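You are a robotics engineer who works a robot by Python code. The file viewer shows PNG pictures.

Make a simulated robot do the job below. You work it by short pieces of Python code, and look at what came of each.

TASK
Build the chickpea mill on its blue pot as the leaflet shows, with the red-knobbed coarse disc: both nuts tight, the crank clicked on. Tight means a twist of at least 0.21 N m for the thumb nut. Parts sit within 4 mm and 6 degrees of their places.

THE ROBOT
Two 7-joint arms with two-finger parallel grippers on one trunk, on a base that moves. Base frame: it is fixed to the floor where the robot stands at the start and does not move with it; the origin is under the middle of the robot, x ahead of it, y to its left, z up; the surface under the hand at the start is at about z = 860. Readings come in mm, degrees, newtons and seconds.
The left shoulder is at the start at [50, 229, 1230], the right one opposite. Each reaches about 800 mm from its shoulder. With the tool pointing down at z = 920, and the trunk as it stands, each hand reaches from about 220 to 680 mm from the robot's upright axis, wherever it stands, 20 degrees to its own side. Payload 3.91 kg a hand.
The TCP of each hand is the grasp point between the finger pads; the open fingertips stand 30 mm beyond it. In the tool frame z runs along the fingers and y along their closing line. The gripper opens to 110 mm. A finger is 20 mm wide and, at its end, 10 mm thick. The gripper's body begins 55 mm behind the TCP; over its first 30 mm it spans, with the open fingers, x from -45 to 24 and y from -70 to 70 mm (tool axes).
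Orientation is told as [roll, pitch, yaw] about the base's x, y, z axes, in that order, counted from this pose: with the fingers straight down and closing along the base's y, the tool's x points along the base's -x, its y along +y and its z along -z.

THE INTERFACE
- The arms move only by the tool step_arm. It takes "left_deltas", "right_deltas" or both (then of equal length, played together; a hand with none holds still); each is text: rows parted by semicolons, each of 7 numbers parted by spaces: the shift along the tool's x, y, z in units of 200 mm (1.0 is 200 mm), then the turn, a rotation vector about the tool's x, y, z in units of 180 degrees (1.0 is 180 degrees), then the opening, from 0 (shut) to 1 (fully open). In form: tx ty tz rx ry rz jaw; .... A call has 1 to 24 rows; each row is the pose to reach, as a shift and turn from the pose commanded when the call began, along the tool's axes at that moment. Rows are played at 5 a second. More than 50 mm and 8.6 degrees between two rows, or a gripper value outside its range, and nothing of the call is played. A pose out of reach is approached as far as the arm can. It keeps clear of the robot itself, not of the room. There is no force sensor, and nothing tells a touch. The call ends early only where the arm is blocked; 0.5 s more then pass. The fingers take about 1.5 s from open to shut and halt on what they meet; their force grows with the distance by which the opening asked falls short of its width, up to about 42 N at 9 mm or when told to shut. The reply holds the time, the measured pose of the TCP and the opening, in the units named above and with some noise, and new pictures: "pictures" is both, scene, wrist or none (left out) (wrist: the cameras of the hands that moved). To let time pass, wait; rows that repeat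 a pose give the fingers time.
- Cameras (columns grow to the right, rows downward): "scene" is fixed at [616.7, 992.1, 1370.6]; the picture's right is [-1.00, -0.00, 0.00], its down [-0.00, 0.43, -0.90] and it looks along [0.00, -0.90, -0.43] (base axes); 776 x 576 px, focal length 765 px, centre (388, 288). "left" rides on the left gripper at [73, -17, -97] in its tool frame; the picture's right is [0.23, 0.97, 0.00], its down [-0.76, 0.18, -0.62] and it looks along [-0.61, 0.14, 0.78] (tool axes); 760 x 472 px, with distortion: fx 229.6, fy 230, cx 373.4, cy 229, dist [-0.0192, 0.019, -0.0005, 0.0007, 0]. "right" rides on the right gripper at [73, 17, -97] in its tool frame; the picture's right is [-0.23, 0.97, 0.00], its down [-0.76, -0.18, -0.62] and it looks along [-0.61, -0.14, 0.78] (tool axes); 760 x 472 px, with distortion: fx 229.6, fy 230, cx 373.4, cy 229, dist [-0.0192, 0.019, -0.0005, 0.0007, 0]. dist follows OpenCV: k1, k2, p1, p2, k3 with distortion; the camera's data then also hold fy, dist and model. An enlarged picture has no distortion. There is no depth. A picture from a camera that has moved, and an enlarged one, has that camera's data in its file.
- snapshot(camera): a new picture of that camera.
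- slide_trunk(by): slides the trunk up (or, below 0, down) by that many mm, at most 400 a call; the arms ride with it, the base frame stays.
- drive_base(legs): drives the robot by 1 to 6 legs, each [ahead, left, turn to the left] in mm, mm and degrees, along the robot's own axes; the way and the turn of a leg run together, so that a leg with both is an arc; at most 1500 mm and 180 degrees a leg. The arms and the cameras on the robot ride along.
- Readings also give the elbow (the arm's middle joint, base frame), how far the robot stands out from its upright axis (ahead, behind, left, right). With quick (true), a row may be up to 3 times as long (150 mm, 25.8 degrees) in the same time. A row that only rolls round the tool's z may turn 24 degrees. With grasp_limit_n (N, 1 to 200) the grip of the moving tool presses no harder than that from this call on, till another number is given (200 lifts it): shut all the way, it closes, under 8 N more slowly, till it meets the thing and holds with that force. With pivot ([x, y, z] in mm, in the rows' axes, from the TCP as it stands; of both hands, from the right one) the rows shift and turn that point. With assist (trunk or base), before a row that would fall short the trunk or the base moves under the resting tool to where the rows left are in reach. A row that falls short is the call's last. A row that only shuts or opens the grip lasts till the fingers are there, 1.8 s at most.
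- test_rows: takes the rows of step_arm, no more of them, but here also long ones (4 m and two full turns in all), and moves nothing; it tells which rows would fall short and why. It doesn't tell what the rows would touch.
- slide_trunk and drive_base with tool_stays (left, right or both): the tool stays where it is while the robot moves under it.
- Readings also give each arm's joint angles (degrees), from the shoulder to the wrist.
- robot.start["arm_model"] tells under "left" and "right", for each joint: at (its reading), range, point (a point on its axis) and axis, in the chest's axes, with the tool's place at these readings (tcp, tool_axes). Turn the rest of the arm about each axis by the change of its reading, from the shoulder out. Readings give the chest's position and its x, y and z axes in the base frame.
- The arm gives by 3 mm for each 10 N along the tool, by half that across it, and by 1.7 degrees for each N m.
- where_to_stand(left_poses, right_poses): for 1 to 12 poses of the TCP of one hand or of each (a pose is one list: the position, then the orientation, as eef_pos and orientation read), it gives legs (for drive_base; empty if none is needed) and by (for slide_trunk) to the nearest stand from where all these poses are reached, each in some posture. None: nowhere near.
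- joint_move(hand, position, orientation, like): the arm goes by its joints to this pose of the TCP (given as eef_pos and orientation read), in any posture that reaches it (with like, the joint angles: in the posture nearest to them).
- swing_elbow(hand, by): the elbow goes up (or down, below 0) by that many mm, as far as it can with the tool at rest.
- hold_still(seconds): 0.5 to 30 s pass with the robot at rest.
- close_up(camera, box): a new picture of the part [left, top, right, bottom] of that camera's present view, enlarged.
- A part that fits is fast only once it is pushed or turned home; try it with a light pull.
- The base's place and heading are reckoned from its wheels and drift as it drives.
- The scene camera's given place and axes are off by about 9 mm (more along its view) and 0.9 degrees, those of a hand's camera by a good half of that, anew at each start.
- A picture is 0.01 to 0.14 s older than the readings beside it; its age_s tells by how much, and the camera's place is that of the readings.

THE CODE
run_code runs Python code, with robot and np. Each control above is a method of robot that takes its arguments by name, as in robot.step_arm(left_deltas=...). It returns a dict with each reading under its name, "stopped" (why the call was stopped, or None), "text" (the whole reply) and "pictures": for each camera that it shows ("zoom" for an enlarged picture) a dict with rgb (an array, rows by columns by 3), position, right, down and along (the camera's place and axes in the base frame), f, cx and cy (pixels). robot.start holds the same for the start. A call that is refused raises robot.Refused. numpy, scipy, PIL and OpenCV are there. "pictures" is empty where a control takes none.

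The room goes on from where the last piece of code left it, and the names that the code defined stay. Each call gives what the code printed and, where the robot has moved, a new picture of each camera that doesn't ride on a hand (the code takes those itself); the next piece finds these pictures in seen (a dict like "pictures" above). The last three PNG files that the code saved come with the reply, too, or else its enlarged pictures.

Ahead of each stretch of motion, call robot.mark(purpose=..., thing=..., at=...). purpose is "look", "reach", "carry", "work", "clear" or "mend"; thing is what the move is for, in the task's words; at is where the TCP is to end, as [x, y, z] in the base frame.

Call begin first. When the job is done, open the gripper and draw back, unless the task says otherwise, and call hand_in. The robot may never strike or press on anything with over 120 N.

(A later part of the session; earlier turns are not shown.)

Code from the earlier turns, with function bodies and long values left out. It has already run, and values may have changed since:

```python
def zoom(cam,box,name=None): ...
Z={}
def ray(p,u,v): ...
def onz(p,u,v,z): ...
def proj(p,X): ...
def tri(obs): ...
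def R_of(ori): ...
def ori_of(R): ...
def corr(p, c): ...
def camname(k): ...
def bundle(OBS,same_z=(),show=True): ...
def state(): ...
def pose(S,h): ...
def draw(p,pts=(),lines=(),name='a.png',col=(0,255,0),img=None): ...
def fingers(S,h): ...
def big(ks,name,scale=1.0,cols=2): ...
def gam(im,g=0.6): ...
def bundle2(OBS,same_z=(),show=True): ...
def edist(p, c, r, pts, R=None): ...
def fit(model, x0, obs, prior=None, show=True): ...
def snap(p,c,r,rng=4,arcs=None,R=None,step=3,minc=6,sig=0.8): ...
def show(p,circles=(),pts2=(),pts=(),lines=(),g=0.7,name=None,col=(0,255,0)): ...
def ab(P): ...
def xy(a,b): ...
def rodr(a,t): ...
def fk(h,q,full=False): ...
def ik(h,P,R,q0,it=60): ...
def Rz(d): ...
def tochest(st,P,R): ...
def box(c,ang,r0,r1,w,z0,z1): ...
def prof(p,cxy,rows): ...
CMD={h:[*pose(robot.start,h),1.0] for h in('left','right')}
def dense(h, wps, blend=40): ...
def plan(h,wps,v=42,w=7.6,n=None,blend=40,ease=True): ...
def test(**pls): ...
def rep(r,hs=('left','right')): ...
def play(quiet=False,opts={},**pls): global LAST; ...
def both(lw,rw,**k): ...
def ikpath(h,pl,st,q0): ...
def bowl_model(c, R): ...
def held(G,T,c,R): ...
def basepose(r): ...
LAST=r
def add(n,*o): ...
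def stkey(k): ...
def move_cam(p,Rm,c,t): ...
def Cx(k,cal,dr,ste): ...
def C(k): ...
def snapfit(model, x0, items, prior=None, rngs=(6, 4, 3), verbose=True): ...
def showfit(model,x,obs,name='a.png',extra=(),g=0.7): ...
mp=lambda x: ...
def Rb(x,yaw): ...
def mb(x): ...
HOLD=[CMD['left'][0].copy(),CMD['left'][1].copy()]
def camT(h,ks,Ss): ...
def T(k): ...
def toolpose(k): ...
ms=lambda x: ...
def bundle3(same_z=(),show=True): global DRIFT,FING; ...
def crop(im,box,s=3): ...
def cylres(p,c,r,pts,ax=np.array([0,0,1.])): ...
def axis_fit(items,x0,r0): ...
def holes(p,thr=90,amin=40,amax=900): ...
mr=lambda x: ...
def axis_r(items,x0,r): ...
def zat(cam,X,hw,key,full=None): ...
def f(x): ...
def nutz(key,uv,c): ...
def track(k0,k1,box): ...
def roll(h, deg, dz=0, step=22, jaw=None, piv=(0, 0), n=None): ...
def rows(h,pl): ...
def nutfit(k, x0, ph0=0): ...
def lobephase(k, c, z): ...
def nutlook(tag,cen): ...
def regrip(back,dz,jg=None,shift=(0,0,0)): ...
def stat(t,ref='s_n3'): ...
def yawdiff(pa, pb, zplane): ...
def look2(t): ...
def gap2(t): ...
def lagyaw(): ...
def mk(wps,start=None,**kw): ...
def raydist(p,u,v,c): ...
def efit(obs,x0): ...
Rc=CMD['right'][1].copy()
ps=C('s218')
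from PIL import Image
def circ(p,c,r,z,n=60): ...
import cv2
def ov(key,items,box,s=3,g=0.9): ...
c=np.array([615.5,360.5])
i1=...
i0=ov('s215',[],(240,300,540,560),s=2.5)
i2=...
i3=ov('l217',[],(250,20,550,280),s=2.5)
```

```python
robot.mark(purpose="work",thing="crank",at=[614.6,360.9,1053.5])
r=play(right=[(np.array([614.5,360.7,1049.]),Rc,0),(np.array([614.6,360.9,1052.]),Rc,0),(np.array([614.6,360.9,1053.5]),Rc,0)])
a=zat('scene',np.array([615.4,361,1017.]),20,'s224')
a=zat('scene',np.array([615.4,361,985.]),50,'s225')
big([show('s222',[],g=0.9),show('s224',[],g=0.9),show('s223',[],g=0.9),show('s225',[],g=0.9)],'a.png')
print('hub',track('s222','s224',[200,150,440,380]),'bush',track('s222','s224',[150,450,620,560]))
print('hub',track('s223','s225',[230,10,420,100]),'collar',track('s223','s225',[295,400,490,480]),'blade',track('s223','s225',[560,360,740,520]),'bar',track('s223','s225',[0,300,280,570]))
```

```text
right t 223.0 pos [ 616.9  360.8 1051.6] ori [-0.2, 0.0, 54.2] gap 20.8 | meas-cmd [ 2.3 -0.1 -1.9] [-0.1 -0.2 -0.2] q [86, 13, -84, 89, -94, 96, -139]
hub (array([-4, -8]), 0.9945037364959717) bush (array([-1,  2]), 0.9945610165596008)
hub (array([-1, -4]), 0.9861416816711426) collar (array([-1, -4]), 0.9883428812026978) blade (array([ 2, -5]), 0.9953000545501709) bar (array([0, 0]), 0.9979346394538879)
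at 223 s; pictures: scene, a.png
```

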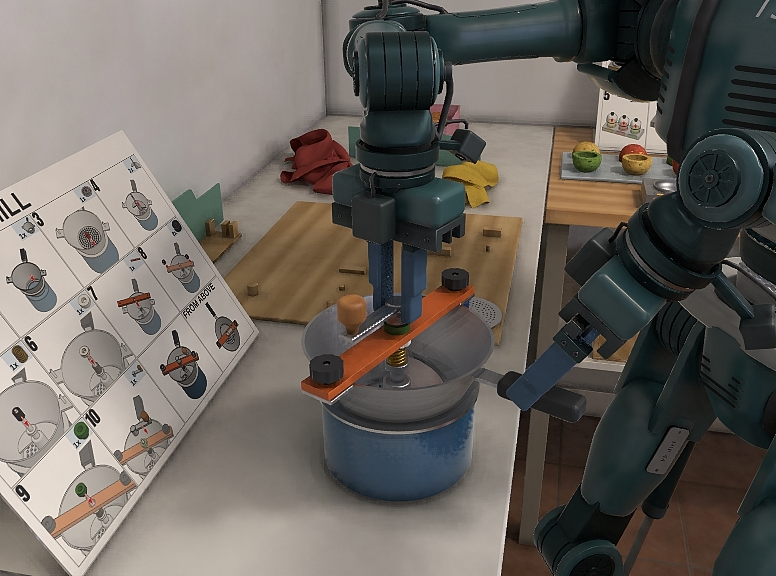

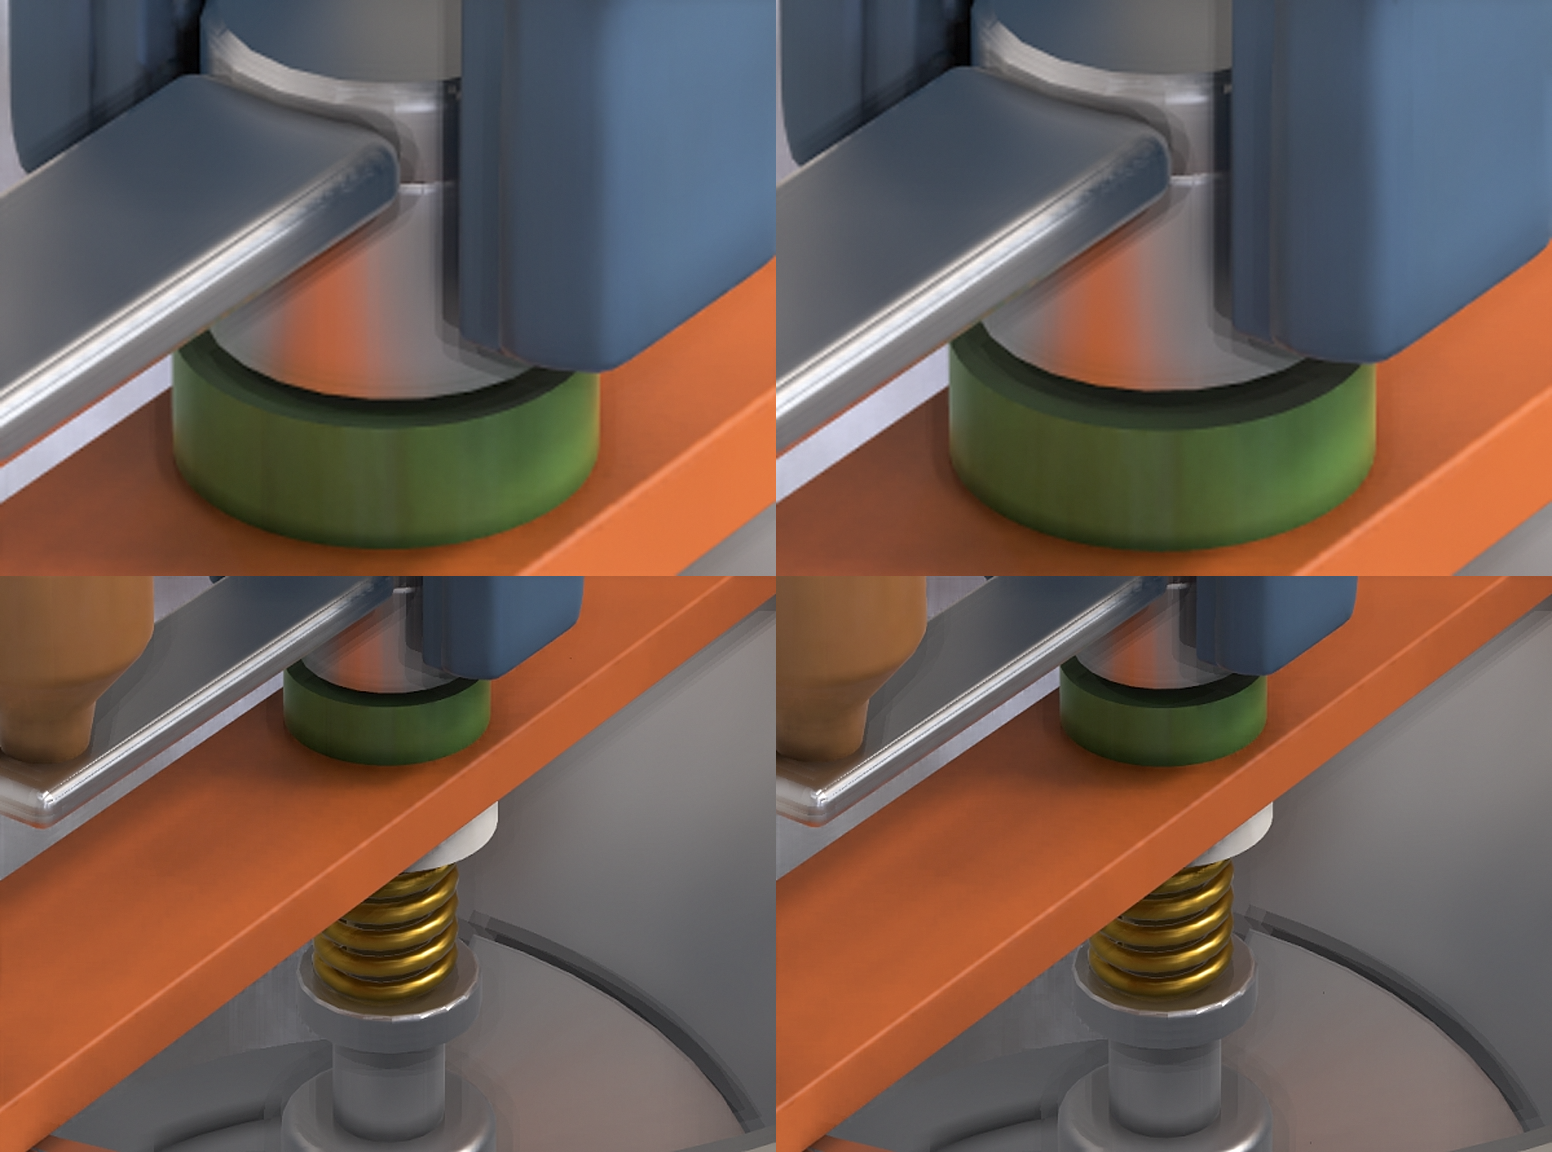

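```python
Pd=np.array([614.4,360.8,1050.8])
relc=[(Pd,Rc,0),(Pd,Rc,0.36),(Pd,Rc,0.36)]
plr=mk([((614.4,360.8,1110),[0,0,54.4],0.45,25),((600,190,1130),[0,0,54.4],0.9)],start=relc[-1])
pll=plan('left',[((485,560,1100),[0,-32,-35.6],0.9)],n=len(plr))
print(len(plr),len(pll))
for p,q in zip(plr,pll): print(np.round(p[0]),round(p[2],2),np.round(q[0]))
Lh=[(CMD['left'][0],CMD['left'][1],CMD['left'][2])]*len(relc)
t=test(right=relc+plr,left=Lh+pll)
```

```text
7 7
[ 614.  361. 1072.] 0.39 [ 479.  469. 1050.]
[ 614.  351. 1108.] 0.47 [ 480.  486. 1060.]
[ 610.  314. 1115.] 0.57 [ 481.  503. 1069.]
[ 607.  276. 1120.] 0.67 [ 482.  521. 1079.]
[ 604.  238. 1124.] 0.77 [ 483.  538. 1088.]
[ 601.  205. 1128.] 0.86 [ 485.  553. 1096.]
[ 600.  190. 1130.] 0.9 [ 485.  560. 1100.]
left hand would fall short: row 8, 9, 10 (row 8: joint 7 at its end (1 is at the shoulder); short by 21.0 mm and 2.0 degrees; another posture of the arm reaches the last pose; with assist the robot looks for a place from which the rows are in reach)
at 223 s; pictures: scene
```

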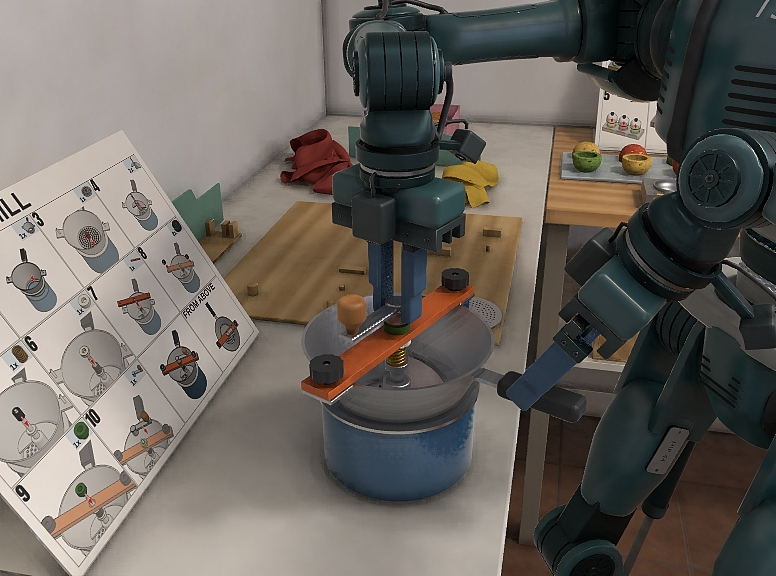

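```python
for tgt,ori in (((490,555,1095),[0,-32,-55]),((495,550,1095),[0,-32,-65])):
    pll=plan('left',[(tgt,ori,0.9)],n=len(plr))
    t=test(right=relc+plr,left=Lh+pll)
    if 'every row' in t['text']: break
print(tgt,ori)
```

```text
left hand would fall short: row 6, 7, 8, 9, 10 (row 6: joint 7 at its end (1 is at the shoulder); short by 18.0 mm and 4.0 degrees; another posture of the arm reaches the last pose; with assist the robot looks for a place from which the rows are in reach)
left hand would fall short: row 6, 7, 8, 9, 10 (row 6: joint 7 at its end (1 is at the shoulder); short by 20.0 mm and 7.0 degrees; another posture of the arm reaches the last pose; with assist the robot looks for a place from which the rows are in reach)
(495, 550, 1095) [0, -32, -65]
at 223 s; pictures: scene
```

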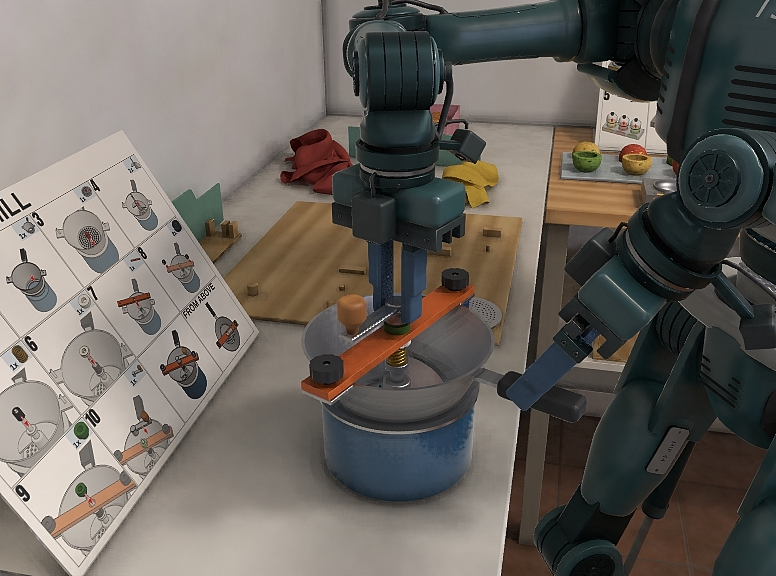

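```python
for tgt,ori in (((490,550,1095),[0,-32,-20]),((495,545,1095),[0,-28,-12]),((500,540,1090),[0,-32,-5])):
    pll=plan('left',[(tgt,ori,0.9)],n=len(plr))
    t=test(right=relc+plr,left=Lh+pll)
    if 'every row' in t['text']: break
print(tgt,ori)
```

```text
every row is in reach
(490, 550, 1095) [0, -32, -20]
at 223 s; pictures: scene
```

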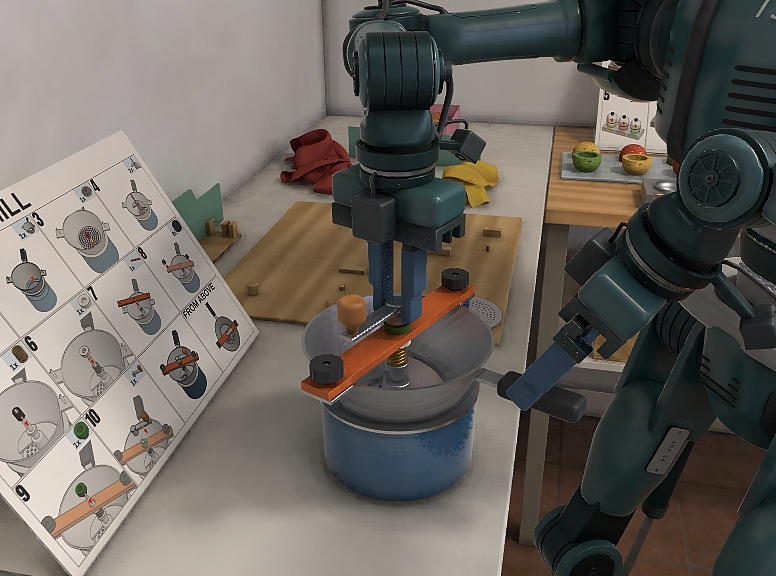

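```python
print(HOLD)
for f in fingers(LAST,'left'): print(np.round(f[[1,2,5,6]]))
a=zat('scene',np.array([490,450,1000.]),90,'s226')
Z['l226']=zoom('left',[130,60,630,470])
big([show('s226',[],g=0.8),show('l226',[],g=0.8)],'a.png')
```

```text
[array([503.7, 439.7, 990.1]), array([[-0.6,  0.6,  0.5],
       [ 0.4,  0.8, -0.4],
       [-0.6,  0. , -0.8]])]
[[ 470.  404. 1023.]
 [ 456.  414. 1013.]
 [ 450.  406. 1013.]
 [ 464.  396. 1023.]]
[[ 528.  484. 1023.]
 [ 514.  494. 1012.]
 [ 520.  502. 1012.]
 [ 534.  492. 1023.]]
at 223 s; pictures: a.png
```

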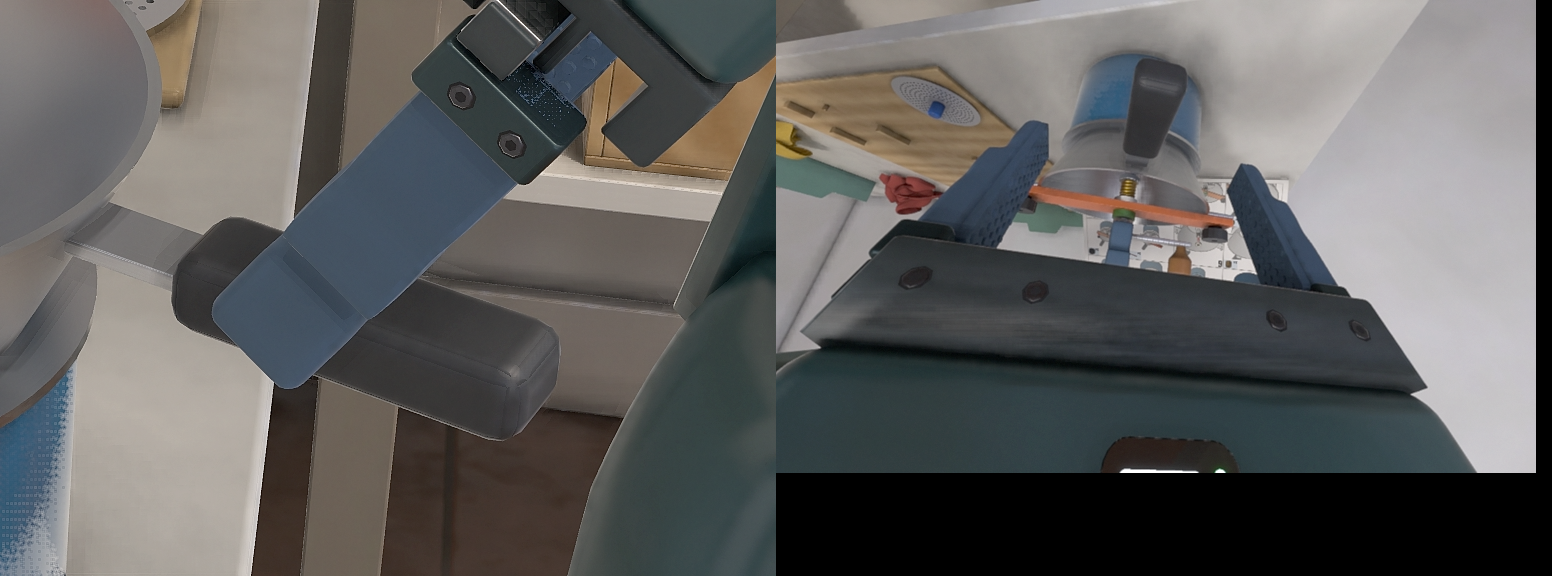

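```python
robot.mark(purpose="clear",thing="crank",at=[600,190,1130])
r=play(right=relc+plr,left=Lh+pll)
a=zat('scene',np.array([615.4,361,975.]),150,'s230')
b=zat('scene',np.array([615.4,361,1017.]),20,'s231')
c=zat('scene',np.array([615.4,361,985.]),50,'s232')
d=zat('left',np.array([615.4,361,985.]),170,'l230')
big([show('s230',[],g=0.8),show('s231',[],g=0.9),show('s232',[],g=0.9),show('l230',[],g=0.8)],'a.png')
print('hub',track('s222','s231',[200,150,440,380]),'bush',track('s222','s231',[150,450,620,560]))
print('hub',track('s223','s232',[230,10,420,100]),'collar',track('s223','s232',[295,400,490,480]),'blade',track('s223','s232',[560,360,740,520]),'bar',track('s223','s232',[0,300,280,570]))
```

```text
right t 225.7 pos [ 599.   192.4 1130.1] ori [0.1, -0.4, 54.3] gap 98.7 | meas-cmd [-1.   2.4  0.1] [ 0.4 -0.2 -0.1] q [93, 44, -77, 119, -81, 102, -139]
left t 225.7 pos [ 488.4  548.1 1092.3] ori [0.0, -32.1, -20.3] gap 99.1 | meas-cmd [-1.6 -1.9 -2.7] [-0.  -0.1 -0.3] q [98, 78, -94, 135, -97, 60, -160]
hub (array([ 0, -1]), 0.7141290307044983) bush (array([1, 0]), 0.9505636692047119)
hub (array([ 1, -1]), 0.8426645398139954) collar (array([0, 0]), 0.9903871417045593) blade (array([2, 1]), 0.9922786951065063) bar (array([0, 0]), 0.9976072311401367)
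at 226 s; pictures: scene, a.png
```

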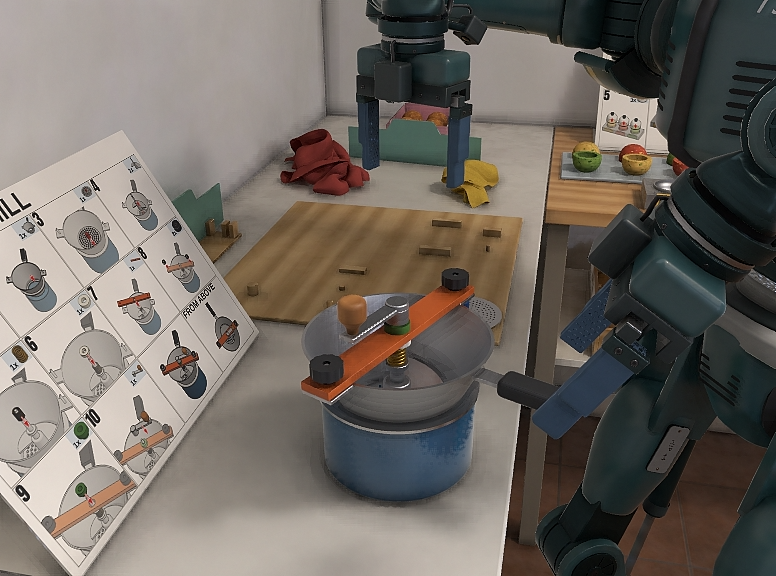

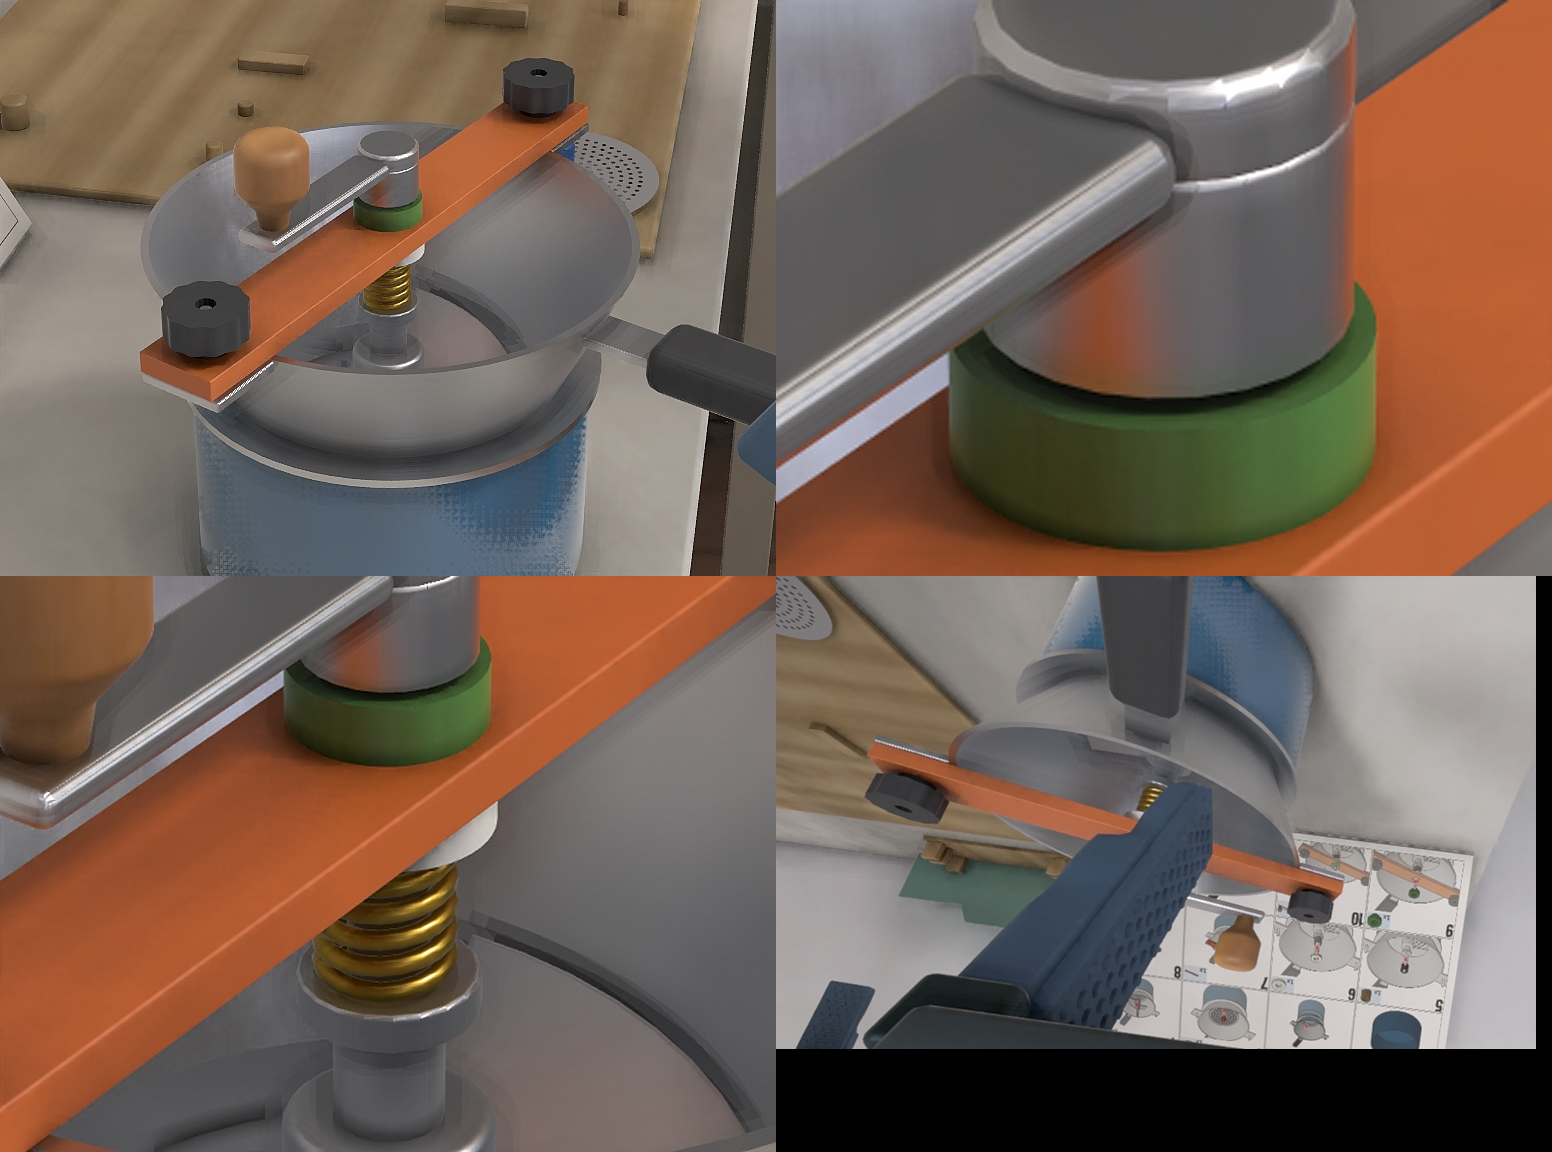

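```python
ps=C('s230')
hub=onz(ps,388.5,146,1035.0); print('hub',hub)
e0=onz(ps,277,241,1032.5); e1=onz(ps,387,167,1032.5); d=e0-e1; print('crank dir',np.degrees(np.arctan2(d[1],d[0])))
e0=onz(ps,210,383,1006.5); e1=onz(ps,588,107,1006.5); d=e0-e1; print('bar dir',np.degrees(np.arctan2(d[1],d[0])))
now=robot.snapshot(camera='scene')['pictures']['scene']['rgb']
st=robot.start['pictures']['scene']['rgb']
e=zat('right',np.array([615.4,361,985.]),170,'r230')
f=zat('scene',np.array([615.4,361,915.]),120,'s233')
im=Image.new('RGB',(1552,1152))
im.paste(Image.fromarray(np.array(st).astype(np.uint8)),(0,0)); im.paste(Image.fromarray(np.array(now).astype(np.uint8)),(776,0))
im.paste(Image.fromarray(np.array(Z['r230']['rgb']).astype(np.uint8)),(0,576)); im.paste(Image.fromarray(np.array(Z['s233']['rgb']).astype(np.uint8)),(776,576))
im.save('a.png')
```

```text
hub [ 615.2  361.7 1035. ]
crank dir 54.33481211965941
bar dir 54.43193258849712
at 226 s; pictures: a.png
```

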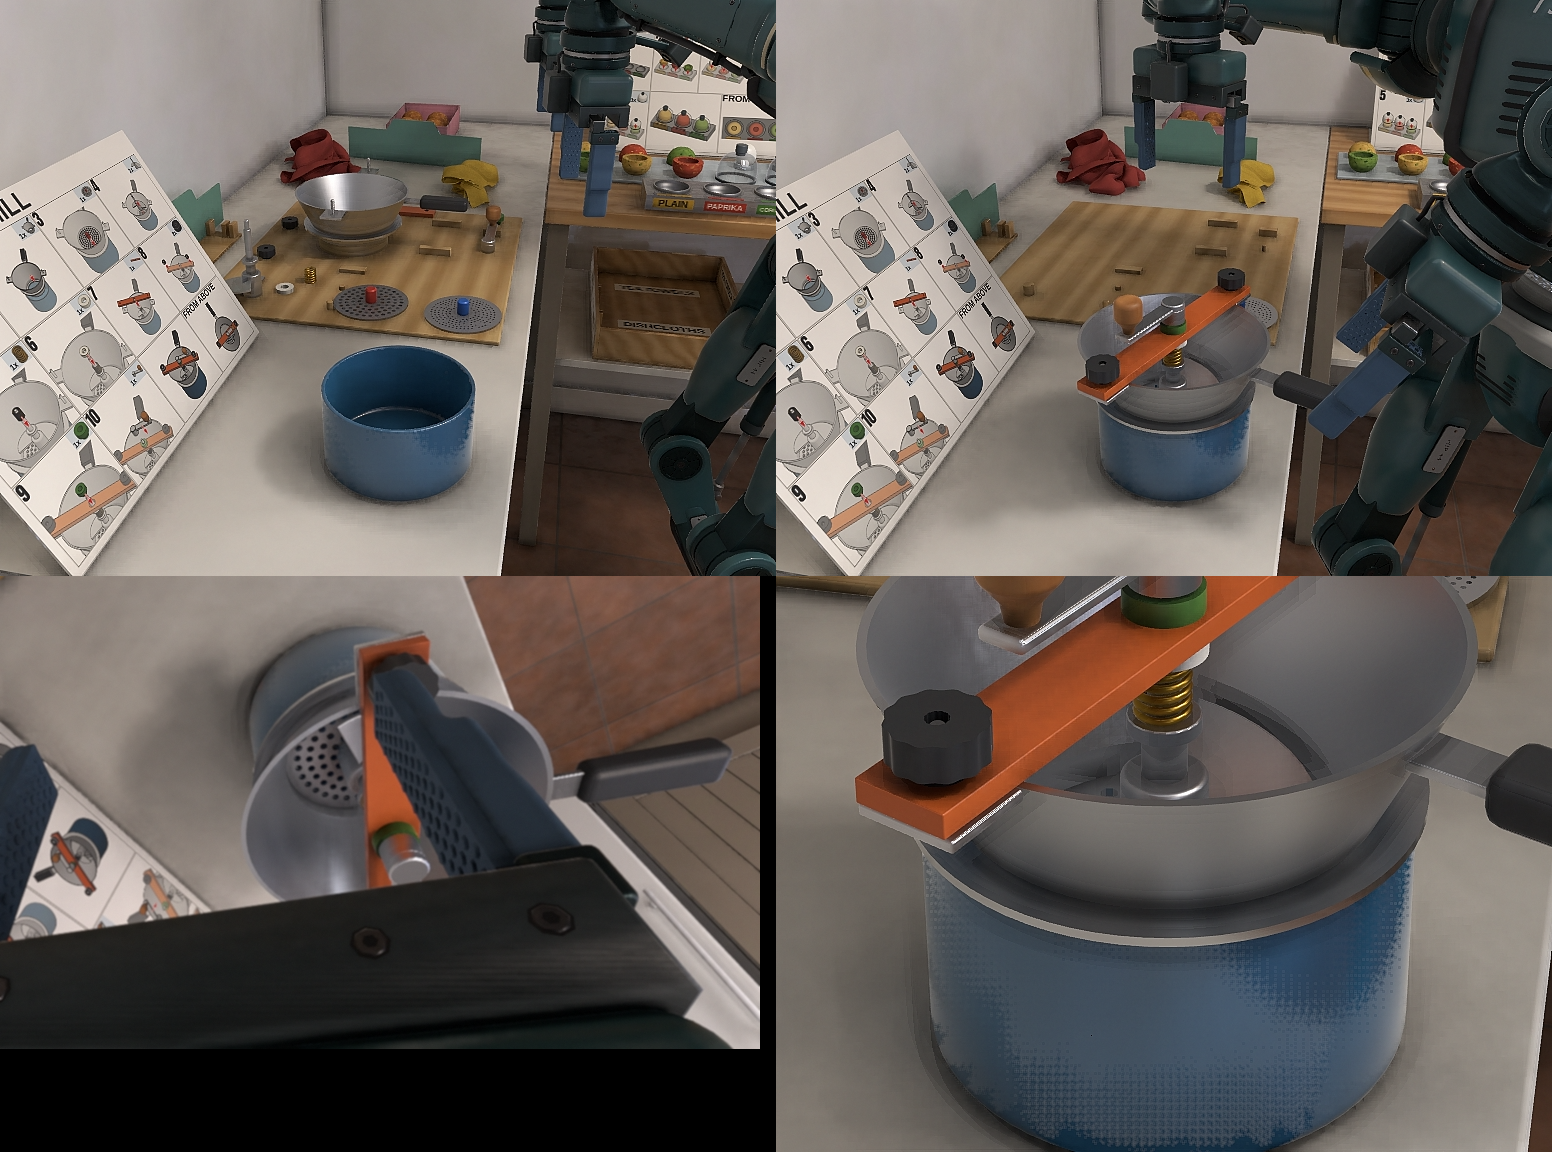

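Request:
hand_in()

```text
Handed in.
```

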